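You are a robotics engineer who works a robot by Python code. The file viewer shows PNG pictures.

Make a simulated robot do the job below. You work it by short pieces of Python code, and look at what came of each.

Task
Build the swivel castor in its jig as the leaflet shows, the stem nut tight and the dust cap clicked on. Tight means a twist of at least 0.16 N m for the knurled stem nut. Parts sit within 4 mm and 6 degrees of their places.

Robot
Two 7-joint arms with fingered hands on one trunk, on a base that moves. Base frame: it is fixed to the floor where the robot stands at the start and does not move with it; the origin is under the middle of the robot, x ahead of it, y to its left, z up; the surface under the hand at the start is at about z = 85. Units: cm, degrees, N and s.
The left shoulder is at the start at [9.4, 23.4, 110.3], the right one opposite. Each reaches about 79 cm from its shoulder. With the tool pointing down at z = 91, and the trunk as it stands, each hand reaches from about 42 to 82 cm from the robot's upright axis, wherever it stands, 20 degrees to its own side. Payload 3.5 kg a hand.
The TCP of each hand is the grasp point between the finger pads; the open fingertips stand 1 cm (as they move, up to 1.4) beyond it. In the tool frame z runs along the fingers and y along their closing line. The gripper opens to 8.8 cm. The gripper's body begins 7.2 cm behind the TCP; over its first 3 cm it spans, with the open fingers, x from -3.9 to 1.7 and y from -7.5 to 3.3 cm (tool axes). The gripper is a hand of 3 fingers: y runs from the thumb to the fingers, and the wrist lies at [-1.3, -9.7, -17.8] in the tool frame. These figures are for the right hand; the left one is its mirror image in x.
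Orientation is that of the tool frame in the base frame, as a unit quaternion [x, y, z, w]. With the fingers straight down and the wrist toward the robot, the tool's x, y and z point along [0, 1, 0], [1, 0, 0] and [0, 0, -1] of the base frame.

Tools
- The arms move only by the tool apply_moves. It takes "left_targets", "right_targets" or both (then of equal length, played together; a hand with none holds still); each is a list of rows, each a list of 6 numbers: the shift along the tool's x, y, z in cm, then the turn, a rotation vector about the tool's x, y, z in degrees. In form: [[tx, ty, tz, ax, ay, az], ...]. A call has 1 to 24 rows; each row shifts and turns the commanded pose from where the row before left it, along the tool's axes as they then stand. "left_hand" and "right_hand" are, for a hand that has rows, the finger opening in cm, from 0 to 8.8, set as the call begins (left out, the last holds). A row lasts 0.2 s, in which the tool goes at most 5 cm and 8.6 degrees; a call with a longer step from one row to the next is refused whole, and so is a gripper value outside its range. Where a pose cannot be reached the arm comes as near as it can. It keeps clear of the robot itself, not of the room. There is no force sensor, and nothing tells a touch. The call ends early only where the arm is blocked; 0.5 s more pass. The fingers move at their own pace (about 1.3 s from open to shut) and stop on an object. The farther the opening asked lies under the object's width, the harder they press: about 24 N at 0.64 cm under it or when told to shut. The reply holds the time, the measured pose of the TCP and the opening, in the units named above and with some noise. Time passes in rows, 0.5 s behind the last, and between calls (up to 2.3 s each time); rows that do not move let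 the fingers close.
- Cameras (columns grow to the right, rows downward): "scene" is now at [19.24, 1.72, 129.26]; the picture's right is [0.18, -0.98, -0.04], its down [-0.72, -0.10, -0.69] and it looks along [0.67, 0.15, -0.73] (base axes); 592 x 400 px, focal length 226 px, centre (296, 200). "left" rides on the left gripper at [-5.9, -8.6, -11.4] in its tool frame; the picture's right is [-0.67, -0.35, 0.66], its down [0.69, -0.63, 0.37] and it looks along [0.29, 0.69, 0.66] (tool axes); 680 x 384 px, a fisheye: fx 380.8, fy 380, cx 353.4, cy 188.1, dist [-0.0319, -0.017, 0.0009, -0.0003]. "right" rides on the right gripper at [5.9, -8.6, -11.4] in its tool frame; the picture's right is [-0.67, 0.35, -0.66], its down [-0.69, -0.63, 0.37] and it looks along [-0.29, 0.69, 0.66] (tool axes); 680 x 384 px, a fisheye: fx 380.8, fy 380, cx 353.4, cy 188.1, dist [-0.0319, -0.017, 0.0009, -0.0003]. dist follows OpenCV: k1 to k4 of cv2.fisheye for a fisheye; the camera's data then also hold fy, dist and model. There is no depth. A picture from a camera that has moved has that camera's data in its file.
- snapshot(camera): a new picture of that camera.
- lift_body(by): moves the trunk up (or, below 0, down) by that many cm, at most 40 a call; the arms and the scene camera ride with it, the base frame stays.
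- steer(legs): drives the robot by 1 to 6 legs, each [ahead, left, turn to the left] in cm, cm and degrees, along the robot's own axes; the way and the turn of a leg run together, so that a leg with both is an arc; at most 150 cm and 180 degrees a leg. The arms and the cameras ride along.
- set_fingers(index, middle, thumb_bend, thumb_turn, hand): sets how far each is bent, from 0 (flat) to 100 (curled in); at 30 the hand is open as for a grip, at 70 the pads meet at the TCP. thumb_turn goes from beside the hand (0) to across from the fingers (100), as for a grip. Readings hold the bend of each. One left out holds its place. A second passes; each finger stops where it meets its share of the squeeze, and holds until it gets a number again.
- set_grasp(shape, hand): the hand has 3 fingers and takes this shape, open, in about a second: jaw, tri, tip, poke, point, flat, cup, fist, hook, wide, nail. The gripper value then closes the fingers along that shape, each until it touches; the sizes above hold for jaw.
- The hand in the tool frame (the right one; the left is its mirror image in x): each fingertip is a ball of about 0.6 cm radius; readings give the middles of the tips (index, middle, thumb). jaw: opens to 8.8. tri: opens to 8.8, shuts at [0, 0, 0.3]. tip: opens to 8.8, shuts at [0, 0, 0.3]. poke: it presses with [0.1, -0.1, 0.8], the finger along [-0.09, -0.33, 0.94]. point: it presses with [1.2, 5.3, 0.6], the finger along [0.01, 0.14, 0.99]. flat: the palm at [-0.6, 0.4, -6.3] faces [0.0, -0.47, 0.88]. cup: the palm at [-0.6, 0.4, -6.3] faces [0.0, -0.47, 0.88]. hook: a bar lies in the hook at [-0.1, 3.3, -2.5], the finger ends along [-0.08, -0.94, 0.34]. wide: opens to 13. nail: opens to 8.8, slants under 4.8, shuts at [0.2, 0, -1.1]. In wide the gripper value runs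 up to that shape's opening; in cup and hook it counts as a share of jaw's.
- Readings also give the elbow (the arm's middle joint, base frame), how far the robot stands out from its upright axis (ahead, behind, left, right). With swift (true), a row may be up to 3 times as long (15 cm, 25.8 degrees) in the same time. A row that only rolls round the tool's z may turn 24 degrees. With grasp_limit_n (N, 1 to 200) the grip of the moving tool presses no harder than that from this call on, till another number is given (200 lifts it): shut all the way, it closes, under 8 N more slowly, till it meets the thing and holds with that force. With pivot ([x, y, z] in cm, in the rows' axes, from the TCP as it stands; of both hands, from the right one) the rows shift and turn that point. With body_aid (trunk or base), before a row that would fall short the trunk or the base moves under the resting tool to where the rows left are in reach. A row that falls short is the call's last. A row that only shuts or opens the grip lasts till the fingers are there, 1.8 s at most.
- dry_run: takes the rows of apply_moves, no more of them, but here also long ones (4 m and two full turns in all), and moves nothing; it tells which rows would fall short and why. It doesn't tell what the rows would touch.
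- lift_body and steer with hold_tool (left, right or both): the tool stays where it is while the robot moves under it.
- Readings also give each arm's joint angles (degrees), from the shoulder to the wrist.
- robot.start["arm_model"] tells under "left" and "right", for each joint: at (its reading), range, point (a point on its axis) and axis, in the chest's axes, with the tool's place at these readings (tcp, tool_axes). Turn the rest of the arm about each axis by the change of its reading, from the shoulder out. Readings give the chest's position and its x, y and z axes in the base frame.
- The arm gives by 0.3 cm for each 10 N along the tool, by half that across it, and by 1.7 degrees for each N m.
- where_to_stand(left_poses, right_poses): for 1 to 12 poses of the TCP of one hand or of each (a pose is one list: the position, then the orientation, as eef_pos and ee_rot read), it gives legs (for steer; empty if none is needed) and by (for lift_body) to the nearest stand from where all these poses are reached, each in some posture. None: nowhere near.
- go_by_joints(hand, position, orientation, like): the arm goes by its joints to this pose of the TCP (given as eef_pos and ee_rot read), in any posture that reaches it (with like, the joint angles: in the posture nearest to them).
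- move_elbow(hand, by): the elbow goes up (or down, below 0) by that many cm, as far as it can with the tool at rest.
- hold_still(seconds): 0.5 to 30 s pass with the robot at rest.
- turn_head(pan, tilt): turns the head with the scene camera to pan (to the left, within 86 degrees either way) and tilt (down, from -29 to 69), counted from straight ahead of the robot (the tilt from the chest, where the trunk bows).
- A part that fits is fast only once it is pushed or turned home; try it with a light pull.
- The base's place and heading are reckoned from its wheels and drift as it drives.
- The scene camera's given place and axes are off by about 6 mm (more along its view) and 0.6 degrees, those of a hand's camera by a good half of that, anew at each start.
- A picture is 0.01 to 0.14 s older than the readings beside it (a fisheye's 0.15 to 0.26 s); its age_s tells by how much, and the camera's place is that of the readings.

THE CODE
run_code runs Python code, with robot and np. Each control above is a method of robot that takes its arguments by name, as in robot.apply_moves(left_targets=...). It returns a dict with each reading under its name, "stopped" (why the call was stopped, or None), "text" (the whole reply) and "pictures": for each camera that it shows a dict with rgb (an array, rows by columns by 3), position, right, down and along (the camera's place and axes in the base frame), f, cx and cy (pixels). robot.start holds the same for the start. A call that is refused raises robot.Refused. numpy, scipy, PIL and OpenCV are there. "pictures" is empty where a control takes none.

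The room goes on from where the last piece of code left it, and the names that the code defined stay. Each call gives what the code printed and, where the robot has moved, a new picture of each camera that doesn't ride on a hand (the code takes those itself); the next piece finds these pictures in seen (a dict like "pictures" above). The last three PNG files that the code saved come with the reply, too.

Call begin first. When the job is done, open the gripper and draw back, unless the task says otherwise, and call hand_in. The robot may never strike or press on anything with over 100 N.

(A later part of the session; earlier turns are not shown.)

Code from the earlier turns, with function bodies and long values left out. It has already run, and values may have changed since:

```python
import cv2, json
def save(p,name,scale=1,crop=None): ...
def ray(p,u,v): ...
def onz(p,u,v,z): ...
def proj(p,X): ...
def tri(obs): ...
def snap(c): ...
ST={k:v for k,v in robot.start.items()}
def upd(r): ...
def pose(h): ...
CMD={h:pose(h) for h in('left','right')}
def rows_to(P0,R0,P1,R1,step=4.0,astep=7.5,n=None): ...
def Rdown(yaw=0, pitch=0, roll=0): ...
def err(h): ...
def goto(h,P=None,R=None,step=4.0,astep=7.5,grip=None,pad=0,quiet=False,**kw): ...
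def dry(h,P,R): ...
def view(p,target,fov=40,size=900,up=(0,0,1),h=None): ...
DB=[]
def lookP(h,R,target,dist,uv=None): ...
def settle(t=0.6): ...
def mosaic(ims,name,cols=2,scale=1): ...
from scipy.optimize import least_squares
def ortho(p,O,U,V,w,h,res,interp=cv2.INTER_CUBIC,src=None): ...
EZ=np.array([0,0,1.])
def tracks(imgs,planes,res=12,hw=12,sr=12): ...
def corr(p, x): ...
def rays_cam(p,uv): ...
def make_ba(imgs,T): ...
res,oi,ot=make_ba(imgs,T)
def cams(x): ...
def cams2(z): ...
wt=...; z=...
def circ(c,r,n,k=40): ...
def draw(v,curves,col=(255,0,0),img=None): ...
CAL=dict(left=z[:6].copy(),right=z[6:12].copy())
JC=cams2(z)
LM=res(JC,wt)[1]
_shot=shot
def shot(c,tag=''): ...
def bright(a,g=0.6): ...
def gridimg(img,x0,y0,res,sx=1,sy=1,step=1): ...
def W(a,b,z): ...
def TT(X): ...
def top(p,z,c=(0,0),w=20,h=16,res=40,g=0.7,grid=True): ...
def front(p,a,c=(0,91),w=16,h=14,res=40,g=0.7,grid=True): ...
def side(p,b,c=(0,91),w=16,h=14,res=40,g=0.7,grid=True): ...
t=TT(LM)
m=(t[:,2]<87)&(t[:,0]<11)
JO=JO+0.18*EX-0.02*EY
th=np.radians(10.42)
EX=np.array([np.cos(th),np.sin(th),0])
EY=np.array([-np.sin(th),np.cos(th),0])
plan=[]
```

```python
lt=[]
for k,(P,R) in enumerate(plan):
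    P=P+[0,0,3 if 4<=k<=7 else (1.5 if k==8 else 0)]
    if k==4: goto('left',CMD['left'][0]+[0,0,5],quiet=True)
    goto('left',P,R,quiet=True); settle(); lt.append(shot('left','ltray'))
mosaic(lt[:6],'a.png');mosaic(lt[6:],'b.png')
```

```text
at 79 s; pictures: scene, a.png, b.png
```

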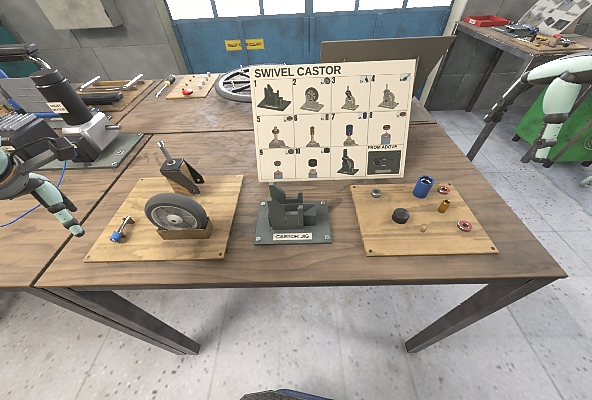

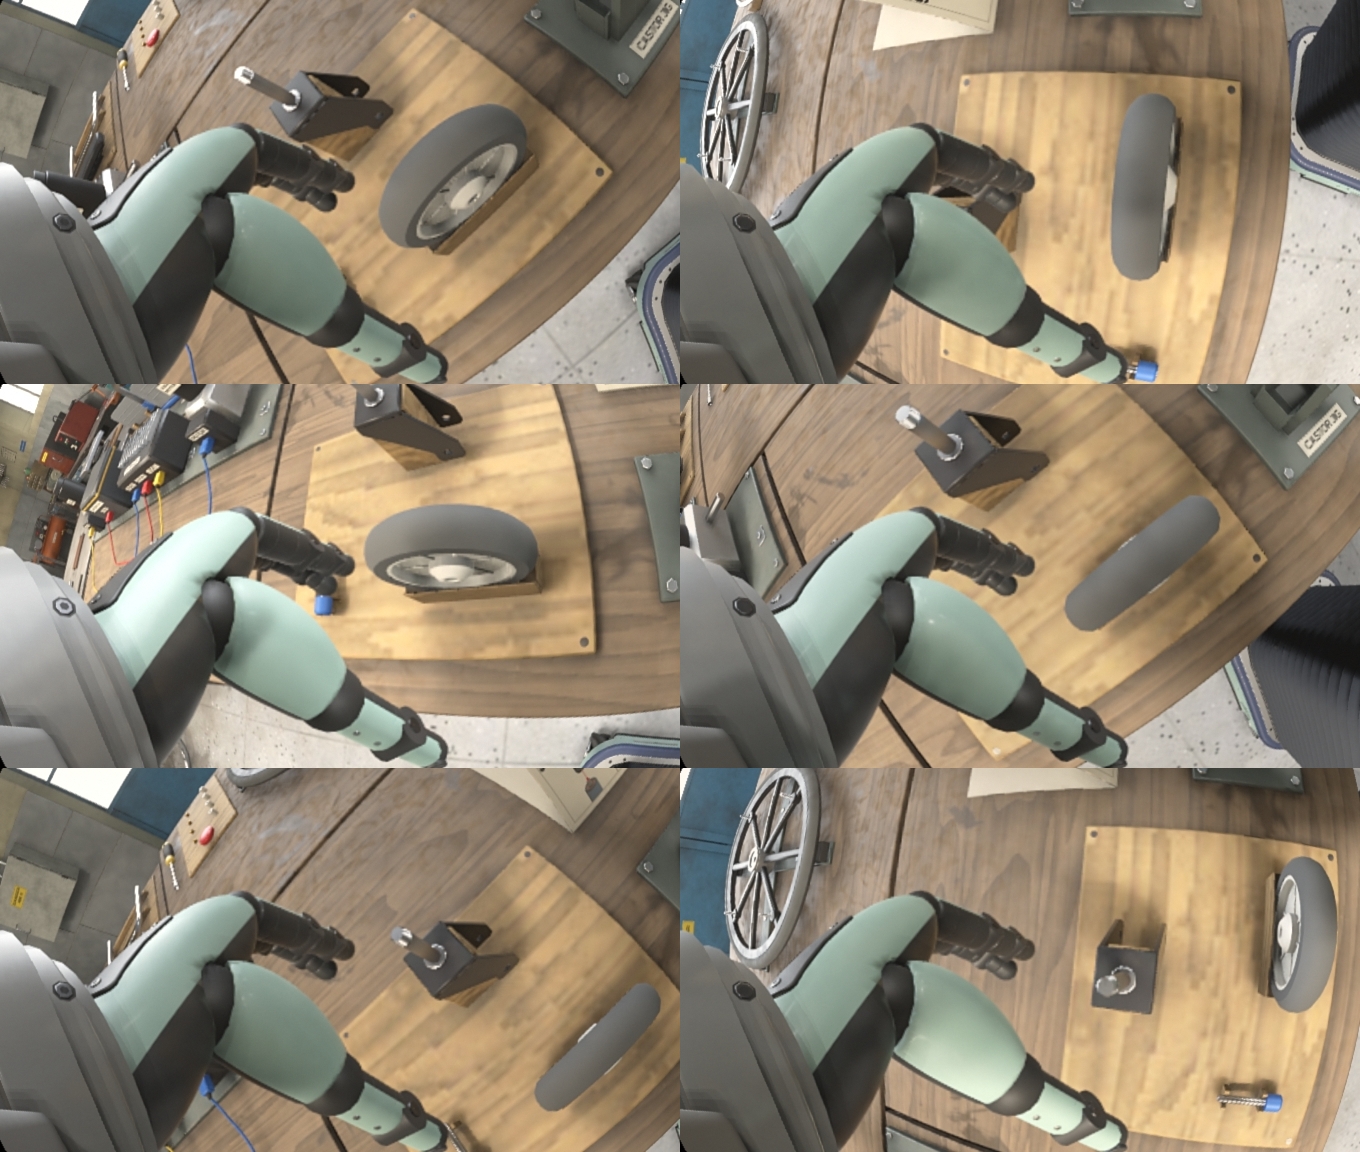

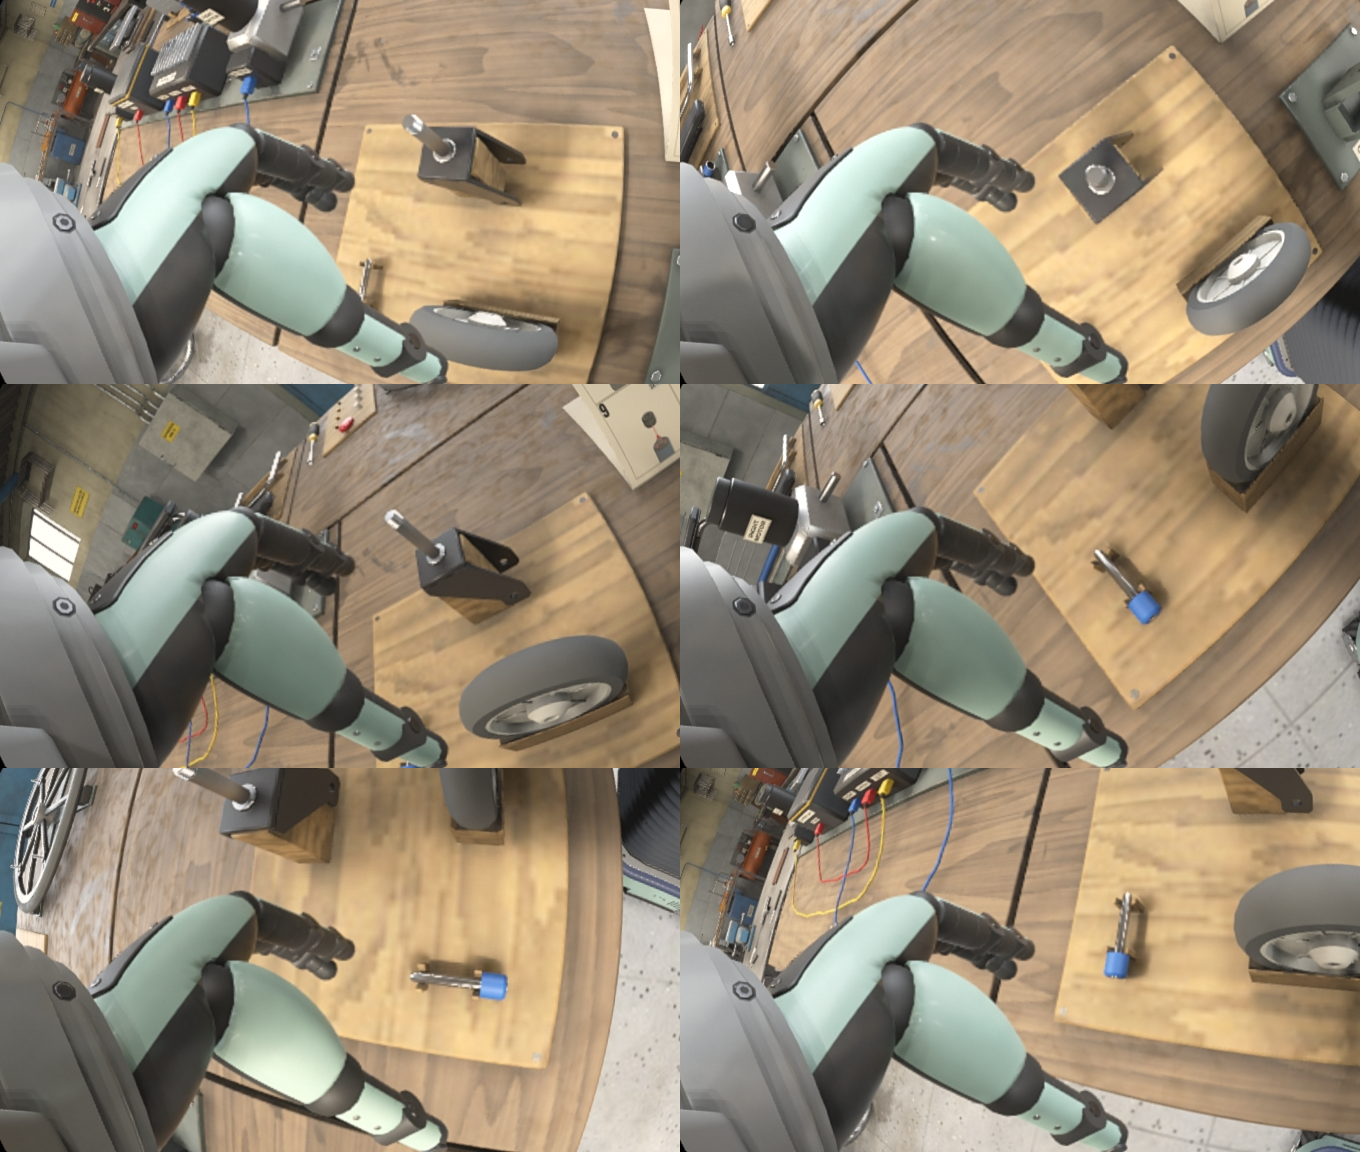

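```python
def refine(ims,planes,fixed=(),res_=12,hw=12,sr=6,verbose=True):
    allim=list(fixed)+list(ims);nf=len(fixed)
    T=tracks(allim,planes,res_,hw,sr)
    rs_,oi,ot=make_ba(allim,T);wt=np.ones(len(oi))
    sig=np.tile([0.07]*3+[0.12]*3,len(ims))
    f=lambda z:list(fixed)+[corr(p,z[6*j:6*j+6]) for j,p in enumerate(ims)]
    z=np.zeros(6*len(ims))
    for it in range(4):
        z=least_squares(lambda z:np.r_[(rs_(f(z),wt)[0]*np.sqrt(wt)[:,None]).ravel()/0.25,z/sig],z,max_nfev=5).x
        e=np.linalg.norm(rs_(f(z),wt)[0],axis=1);wt=1/(1+(e/0.3)**2)
    if verbose: print('tracks',len(T),np.bincount(oi),'med',np.median(e));print(z.reshape(-1,6))
    return f(z)[nf:],rs_(f(z),wt)[1]
pl=[(W(17,45,86),-EY,-EX,32,29),(W(30,55,85.05),-EY,-EX,50,45),(W(7,10,86.05),-EY,-EX,20,14)]
LT,X=refine(lt,pl,[JC[i] for i in (0,1,2,5,6,11,13,14)])
t=TT(X);m=(t[:,1]>17)&(t[:,1]<40)&(np.abs(t[:,0])<9);print(np.median(t[m,2]))
mosaic([top(LT[i],91.7,c=(-3,24),w=14,h=8,res=50) for i in (1,3,4,5)],'a.png')
mosaic([front(LT[i],-5,c=(24,91),w=14,h=12,res=50) for i in (0,2,8,9)],'b.png')
```

```text
tracks 141 [40 35 47 43 39 26 26 26 46 62 41 52 67 69 77 54 32 31 31 41] med 0.114581631427839
[[ 0.07 -0.07  0.04  0.09  0.16 -0.09]
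 [-0.05 -0.07 -0.11  0.09  0.08 -0.1 ]
 [ 0.09 -0.04  0.07 -0.04  0.19 -0.1 ]
 [ 0.04 -0.02  0.03  0.08  0.07 -0.03]
 [ 0.05 -0.02  0.01  0.05  0.15 -0.04]
 [-0.02 -0.05 -0.04  0.06  0.05 -0.01]
 [-0.04  0.   -0.06 -0.03  0.1   0.03]
 [ 0.01 -0.    0.08 -0.04  0.02 -0.02]
 [ 0.04 -0.05 -0.08 -0.03  0.07 -0.12]
 [ 0.03 -0.07  0.13  0.05  0.06 -0.07]
 [ 0.05 -0.09 -0.02  0.13  0.   -0.02]
 [ 0.12 -0.04 -0.08 -0.04  0.24 -0.07]]
85.97446437187111
at 79 s; pictures: a.png, b.png
```

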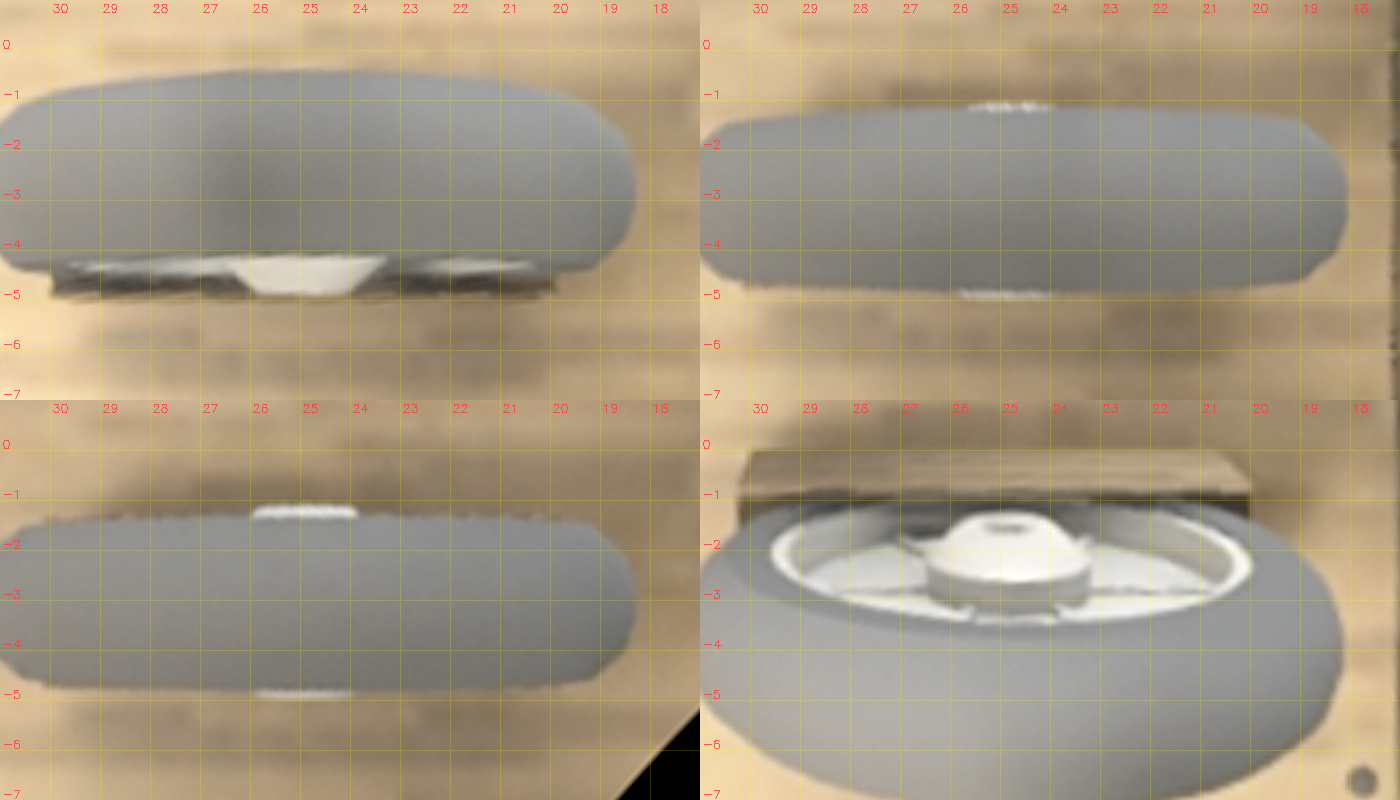

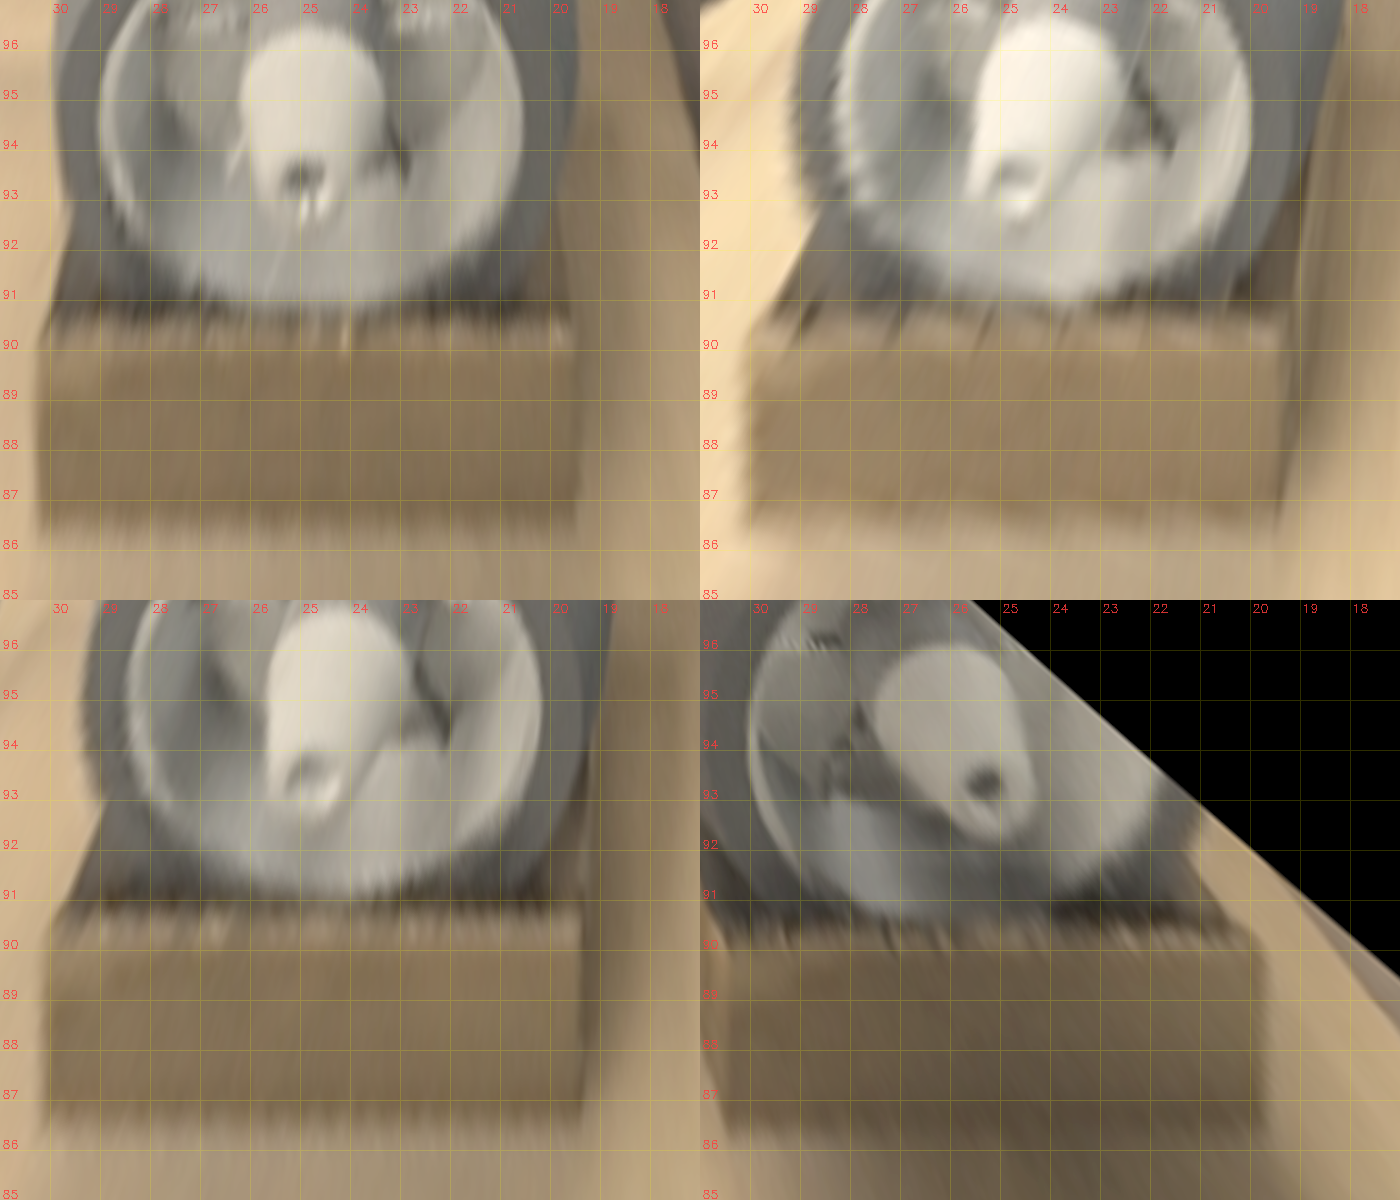

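```python
def tri_o(obs):
    return tri([(p,*proj(p,X)) for p,X in obs])
print(TT(tri_o([(LT[0],W(-5,24.9,93.45)),(LT[2],W(-5,24.7,93.45)),(LT[9],W(-5,25.35,93.3))])[0]))
mosaic([top(LT[i],97,c=(10,29),w=12,h=10,res=50) for i in (3,4,5,6,7,8)],'a.png',3,0.9)
mosaic([front(LT[i],8.3,c=(28,95),w=12,h=16,res=45,g=0.55) for i in (0,2,3,8,9,11)],'b.png',3)
mosaic([top(LT[i],88,c=(-2,40),w=6,h=10,res=70) for i in (5,9,10,11)],'c.png',4)
```

```text
[-4.77 24.98 92.68]
at 79 s; pictures: a.png, b.png, c.png
```

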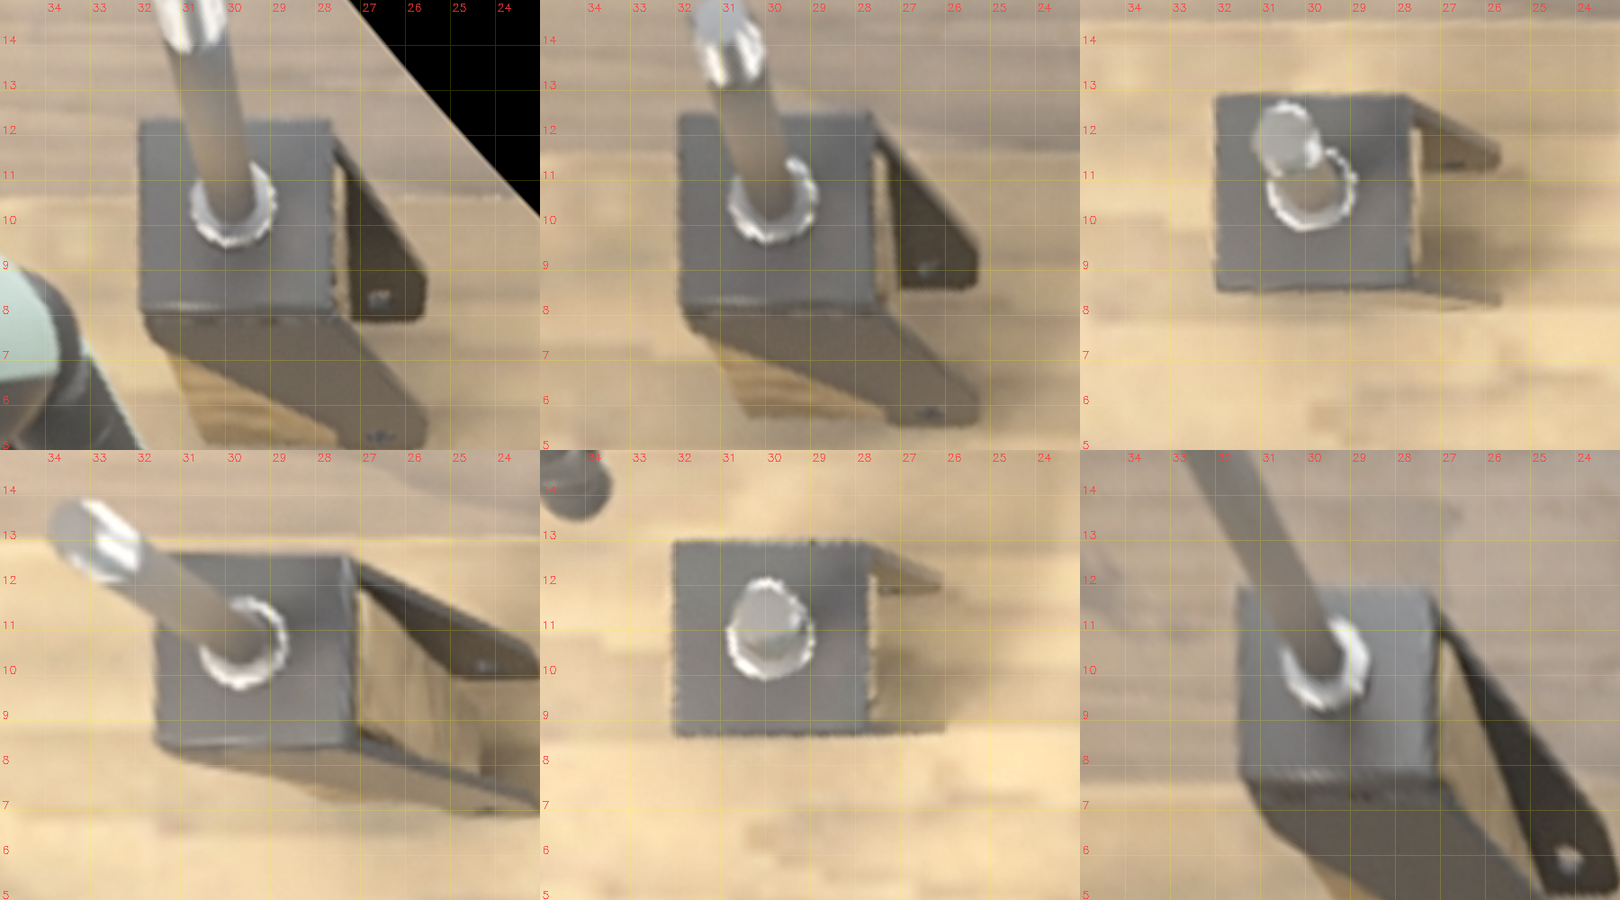

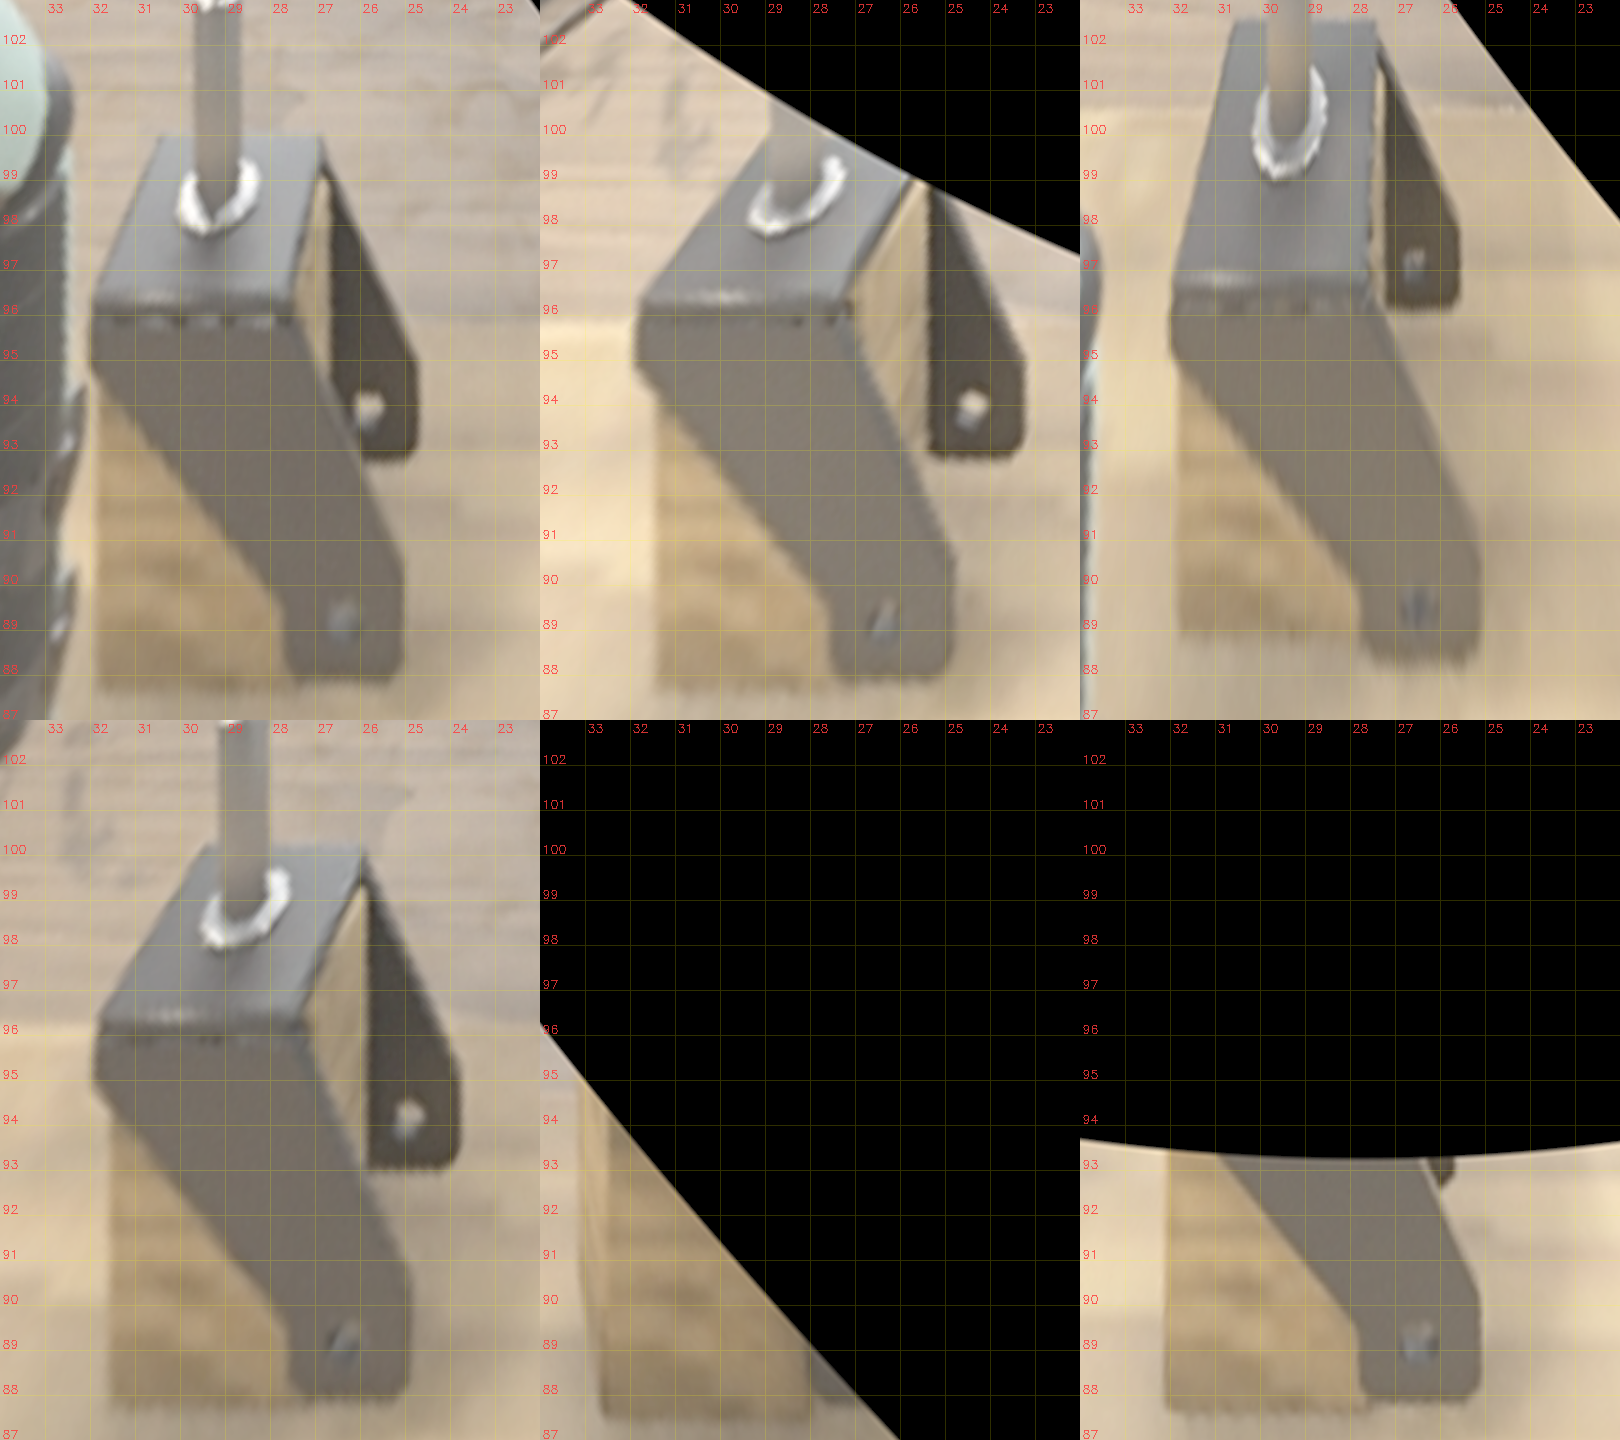

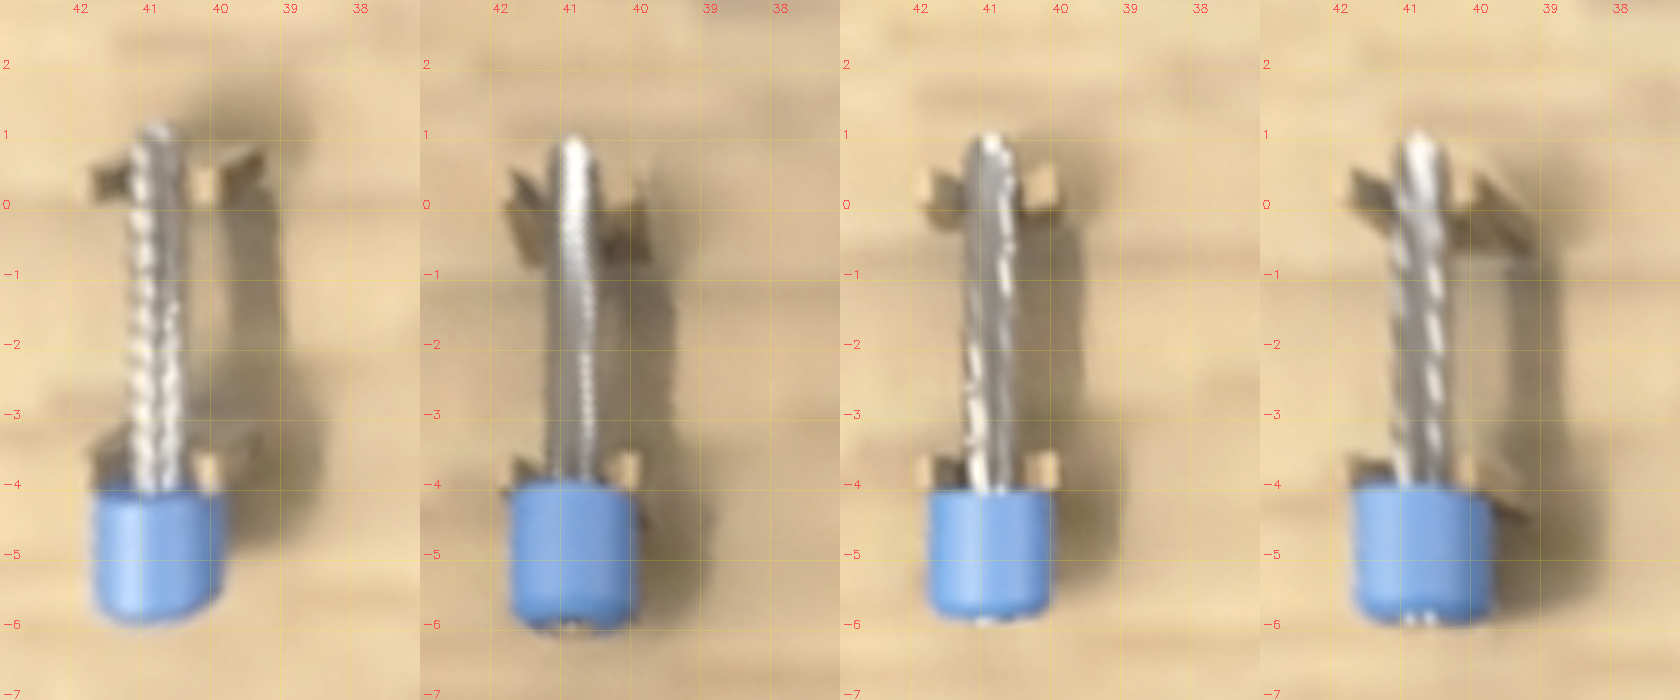

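```python
goto('left',W(-3.05,30,107),Rdown(10.42))
def grip(h,w,n=1,**kw):
    r=upd(robot.apply_moves(**{h+'_targets':[[0]*6]*n,h+'_hand':w},**kw)); return r
FT={}
for sh in('jaw','tri','tip','nail'):
    upd(robot.set_grasp(shape=sh,hand='right'))
    for w in (6,4.5,3.5,2.8,2.0,1.2):
        grip('right',w); FT[sh,w]=np.array(ST['right_fingertips'])
        print(sh,w,ST['right_gripper_width'],ST['right_fingertips'],ST['right_bend'])
upd(robot.set_grasp(shape='jaw',hand='right'));
```

```text
left at [ 43.66  39.5  107.4 ] err [-0.1   0.03  0.4 ] [ 0.32  0.03 -0.44] w 8.76
jaw 6 6.0 [[0.52, 3.64, 0.32], [-0.93, 3.55, 0.26], [0.07, -3.73, 0.29]] [43.0, 43.0, 42.0, 99.0]
jaw 4.5 4.43 [[0.47, 2.76, 0.3], [-0.91, 2.82, 0.26], [0.03, -2.91, 0.31]] [50.0, 50.0, 50.0, 100.0]
jaw 3.5 3.34 [[0.47, 2.07, 0.3], [-0.9, 2.47, 0.3], [0.0, -2.11, 0.19]] [57.0, 54.0, 56.0, 100.0]
jaw 2.8 2.6 [[0.49, 1.87, 0.32], [-0.87, 2.0, 0.37], [-0.01, -1.85, 0.22]] [58.0, 58.0, 59.0, 100.0]
jaw 2.0 2.1 [[0.49, 1.39, 0.27], [-0.99, 1.69, 0.3], [0.04, -1.26, 0.09]] [63.0, 61.0, 62.0, 100.0]
jaw 1.2 1.22 [[0.45, 0.88, 0.13], [-0.92, 1.06, 0.25], [0.05, -0.6, -0.05]] [70.0, 67.0, 65.0, 100.0]
tri 6 6.01 [[0.75, 3.54, 0.39], [-0.66, 3.51, 0.28], [-0.03, -3.6, 0.21]] [43.0, 43.0, 42.0, 99.0]
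tri 4.5 4.49 [[0.72, 2.7, 0.41], [-0.64, 2.79, 0.28], [0.03, -2.95, 0.34]] [49.0, 50.0, 51.0, 100.0]
tri 3.5 3.16 [[0.65, 2.06, 0.34], [-0.75, 2.32, 0.33], [0.09, -1.98, 0.18]] [56.0, 55.0, 57.0, 100.0]
tri 2.8 2.91 [[0.7, 1.87, 0.29], [-0.7, 1.98, 0.28], [0.09, -1.98, 0.18]] [58.0, 57.0, 56.0, 100.0]
tri 2.0 1.65 [[0.75, 1.48, 0.31], [-0.66, 1.53, 0.27], [-0.03, -1.28, 0.2]] [62.0, 62.0, 63.0, 100.0]
tri 1.2 1.2 [[0.71, 1.02, 0.24], [-0.72, 1.15, 0.24], [0.05, -0.62, 0.08]] [67.0, 66.0, 65.0, 100.0]
tip 6 6.31 [[0.03, 3.56, 0.39], [-0.68, -0.26, -3.88], [-0.06, -3.66, 0.33]] [42.0, 93.0, 41.0, 100.0]
tip 4.5 4.37 [[-0.05, 2.76, 0.32], [-0.67, -0.36, -3.95], [-0.08, -2.92, 0.11]] [50.0, 93.0, 51.0, 100.0]
tip 3.5 3.36 [[-0.02, 2.28, 0.38], [-0.67, -0.36, -3.95], [-0.03, -2.38, 0.28]] [54.0, 93.0, 55.0, 100.0]
tip 2.8 2.69 [[-0.04, 1.85, 0.29], [-0.67, -0.36, -3.95], [-0.03, -1.87, 0.25]] [58.0, 93.0, 58.0, 100.0]
tip 2.0 2.0 [[0.03, 1.5, 0.28], [-0.73, -0.26, -3.96], [0.03, -1.51, 0.16]] [62.0, 93.0, 61.0, 100.0]
tip 1.2 1.15 [[0.13, 0.76, 0.21], [-0.76, -0.34, -4.01], [0.02, -0.81, 0.07]] [70.0, 93.0, 65.0, 100.0]
nail 6 6.13 [[-0.03, 3.13, -0.29], [-0.7, -0.25, -3.94], [0.02, -3.07, -0.38]] [50.0, 94.0, 38.0, 100.0]
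nail 4.5 4.46 [[-0.02, 2.97, -1.19], [-0.62, -0.32, -4.04], [-0.02, -2.95, -1.12]] [56.0, 93.0, 38.0, 100.0]
nail 3.5 3.67 [[0.13, 2.3, -1.13], [-0.62, -0.32, -4.04], [0.08, -2.5, -1.1]] [63.0, 93.0, 41.0, 100.0]
nail 2.8 2.86 [[0.08, 1.86, -1.1], [-0.74, -0.31, -4.09], [0.1, -2.03, -1.19]] [70.0, 93.0, 50.0, 100.0]
nail 2.0 1.98 [[0.18, 1.63, -1.04], [-0.74, -0.31, -4.09], [0.14, -1.68, -1.22]] [71.0, 93.0, 50.0, 100.0]
nail 1.2 1.21 [[0.18, 1.26, -0.95], [-0.74, -0.31, -4.09], [0.21, -1.29, -1.18]] [73.0, 93.0, 50.0, 100.0]
at 114 s; pictures: scene
```

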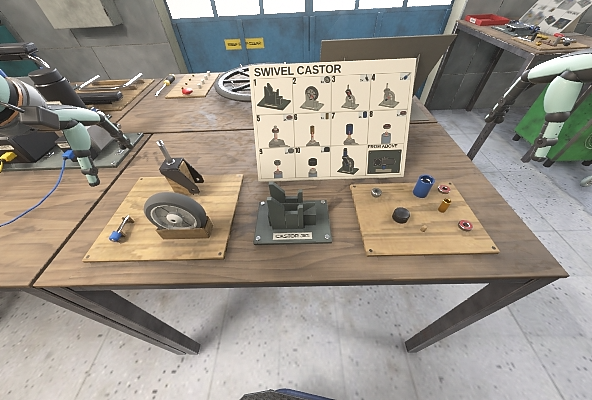

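```python
def fix(h,n=2,tol=0.04,atol=0.2,t=0.5,quiet=False):
    for i in range(n+1):
        settle(t)
        e,ea=err(h)
        if (np.abs(e).max()<tol and np.abs(ea).max()<atol) or i==n: break
        if np.linalg.norm(e)>1.2 or np.linalg.norm(ea)>3: print('big err, no fix');break
        P,R=pose(h); upd(robot.apply_moves(**{h+'_targets':rows_to(P,R,*CMD[h])}))
    if not quiet: print(h,'fixed',TT(pose(h)[0]),e,ea)
def rep(h):
    e=err(h);print(h,'T',TT(pose(h)[0]),'err',np.array([e[0]@EX,e[0]@EY,e[0][2]]),np.array([e[1]@EX,e[1]@EY,e[1][2]]),'w',ST[h+'_gripper_width'],ST[h+'_fingertips'])
TH=10.42
upd(robot.set_grasp(shape='tri',hand='left'))
goto('left',W(-3.03,24.97,102),Rdown(TH),grip=6)
fix('left')
goto('left',W(-3.03,24.97,98.1),Rdown(TH),step=1.5)
fix('left');rep('left')
p=shot('left');save(p,'l.png',1.5)
print(ST['left_joint angles'])
```

```text
left at [ 44.38  34.51 102.3 ] err [-0.3  -0.01  0.3 ] [ 0.23  0.1  -0.19] w 6.4
left fixed [ -2.97  25.03 101.97] [ 0.05  0.07 -0.03] [ 0.28 -0.38 -0.44]
left at [44.68 34.57 98.05] err [-0.    0.05 -0.05] [ 0.28 -0.38 -0.44] w 6.16
left fixed [-3.06 24.93 97.95] [-0.02 -0.04 -0.15] [-0.16 -0.01  0.13]
left T [-3.06 24.93 97.95] err [-0.03 -0.04 -0.15] [-0.16  0.01  0.13] w 6.16 [[-0.7, 3.49, 0.46], [0.63, 3.62, 0.26], [0.03, -3.64, 0.27]]
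[92.3, 110.5, -75.5, 134.8, 92.8, -73.8, 86.9]
at 122 s; pictures: scene, l.png
```

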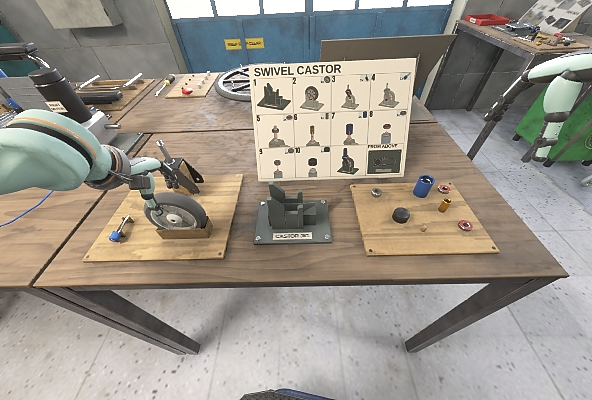

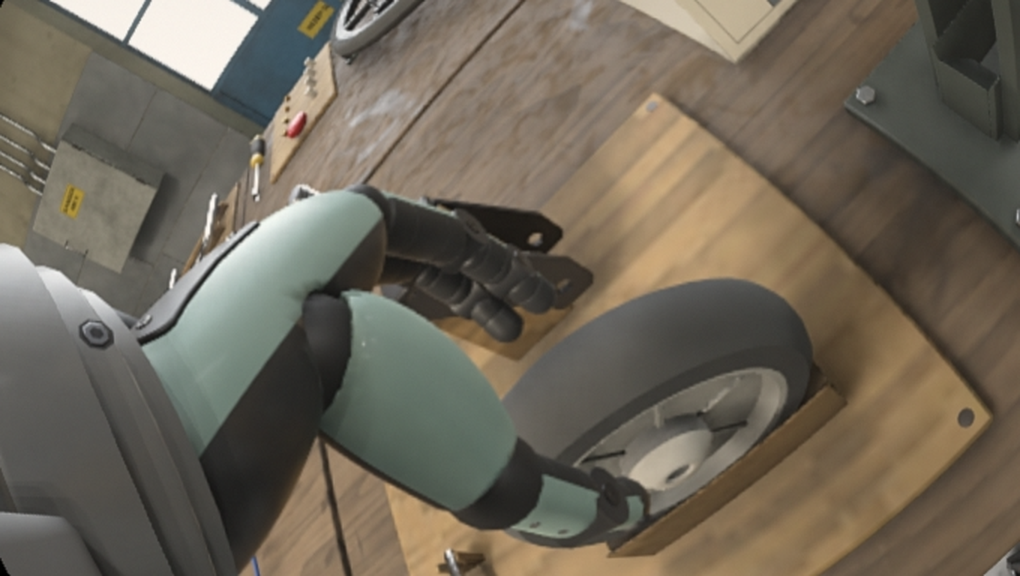

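```python
grip('left',0,n=1,grasp_limit_n=18); settle(); rep('left')
p0=shot('left')
goto('left',CMD['left'][0]+[0,0,1.5],step=0.5); rep('left')
goto('left',CMD['left'][0]+[0,0,10.5],step=2); settle(); rep('left')
p1=shot('left');mosaic([p0,p1],'l.png',2,1.1)
```

```text
left T [-3.04 24.93 97.91] err [-0.01 -0.04 -0.19] [-0.16  0.01  0.13] w 1.97 [[-0.76, 1.34, 0.27], [0.77, 1.43, 0.27], [0.0, -2.08, 0.21]]
left at [44.74 34.71 99.36] err [ 0.06  0.19 -0.24] [-0.16 -0.01  0.13] w 1.95
left T [-2.94 25.14 99.36] err [ 0.09  0.17 -0.24] [-0.16  0.01  0.13] w 1.95 [[-0.76, 1.34, 0.27], [0.77, 1.43, 0.27], [0.0, -2.08, 0.21]]
left at [ 44.57  34.57 109.87] err [-0.11  0.05 -0.23] [-0.16 -0.01  0.13] w 1.94
left T [ -3.13  25.05 109.82] err [-0.1   0.08 -0.28] [-0.16  0.01  0.13] w 1.94 [[-0.76, 1.34, 0.27], [0.77, 1.43, 0.27], [0.0, -2.08, 0.21]]
at 128 s; pictures: scene, l.png
```

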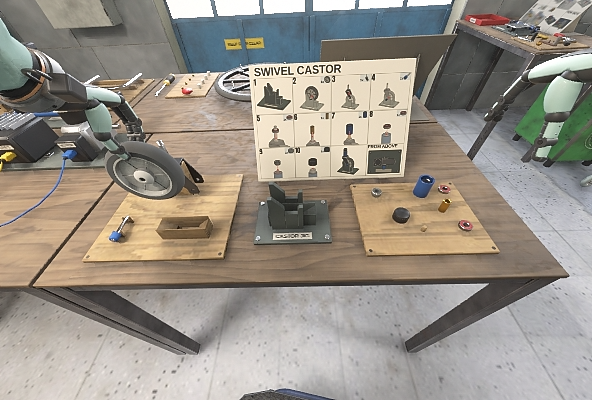

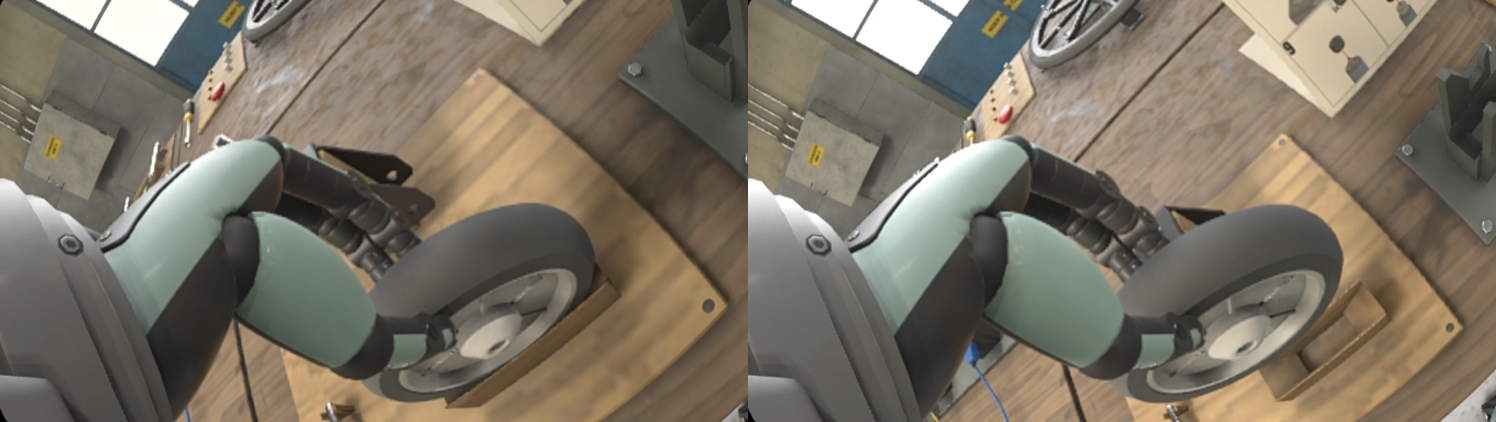

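```python
goto('left',W(0,0,109.8),step=3); 
R=Rdown(70,0);P=lookP('right',R,W(0,0,98),30,(200,170));print(TT(P),dry('right',P,R))
```

```text
left at [ 52.47  10.8  109.65] err [ 0.29  0.29 -0.15] [-0.16 -0.01  0.13] w 0.0
[  2.33  -9.87 112.26] every row is in reach
right fingertips at the last pose, as now bent (base frame): [[57.4, 6.0, 112.1], [58.7, 5.6, 112.0], [54.4, -3.5, 112.2]]
at 131 s; pictures: scene
```

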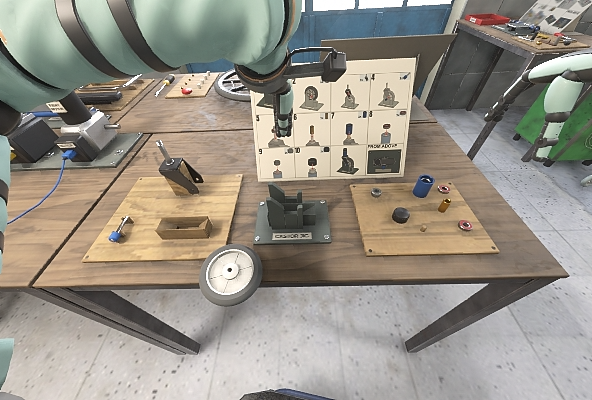

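```python
settle(1.0)
s=shot('scene');save(s,'a.png',2)
upd(robot.turn_head(pan=10,tilt=65))
s=shot('scene');save(s,'b.png',2)
print(ST['text'])
```

```text
time: 134.2
left_eef_pos: [52.47, 10.79, 109.65]
left_ee_rot: [0.639, 0.769, 0.0, 0.0]
left_gripper_width: 0.0
left_shape: tri
left_bend: [70.0, 74.0, 70.0, 100.0]
left_fingertips: [[-0.76, -0.01, 0.24], [0.81, -0.43, 0.02], [0.16, 0.42, 0.0]]
left_joint angles: [117.6, 60.0, -71.9, 108.6, 116.8, -114.5, 122.1]
left_elbow: [33.18, 37.09, 122.98]
right_eef_pos: [51.79, -22.16, 112.0]
right_ee_rot: [0.643, 0.765, 0.0, 0.001]
right_gripper_width: 8.8
right_shape: jaw
right_bend: [30.0, 30.0, 33.0, 97.0]
right_fingertips: [[0.49, 4.94, 0.19], [-0.9, 5.0, 0.36], [-0.01, -4.99, 0.12]]
right_joint angles: [86.3, 71.0, -30.3, 110.6, 120.7, -121.5, 86.8]
right_elbow: [29.86, -45.62, 113.77]
trunk travel left (down, up): [-17.4, 28.1]
robot x, y, heading: [-0.11, 0.0, 0.2]
stands out: [58.3, 23.0, 43.0, 53.1]
chest position: [3.65, -0.01, 109.32]
chest axes: [[0.9776, 0.0001, -0.2105], [0.0, 1.0, 0.0005], [0.2105, -0.0005, 0.9776]]
head pan, tilt: [10.0, 64.9]
at 135 s; pictures: scene, a.png, b.png
```

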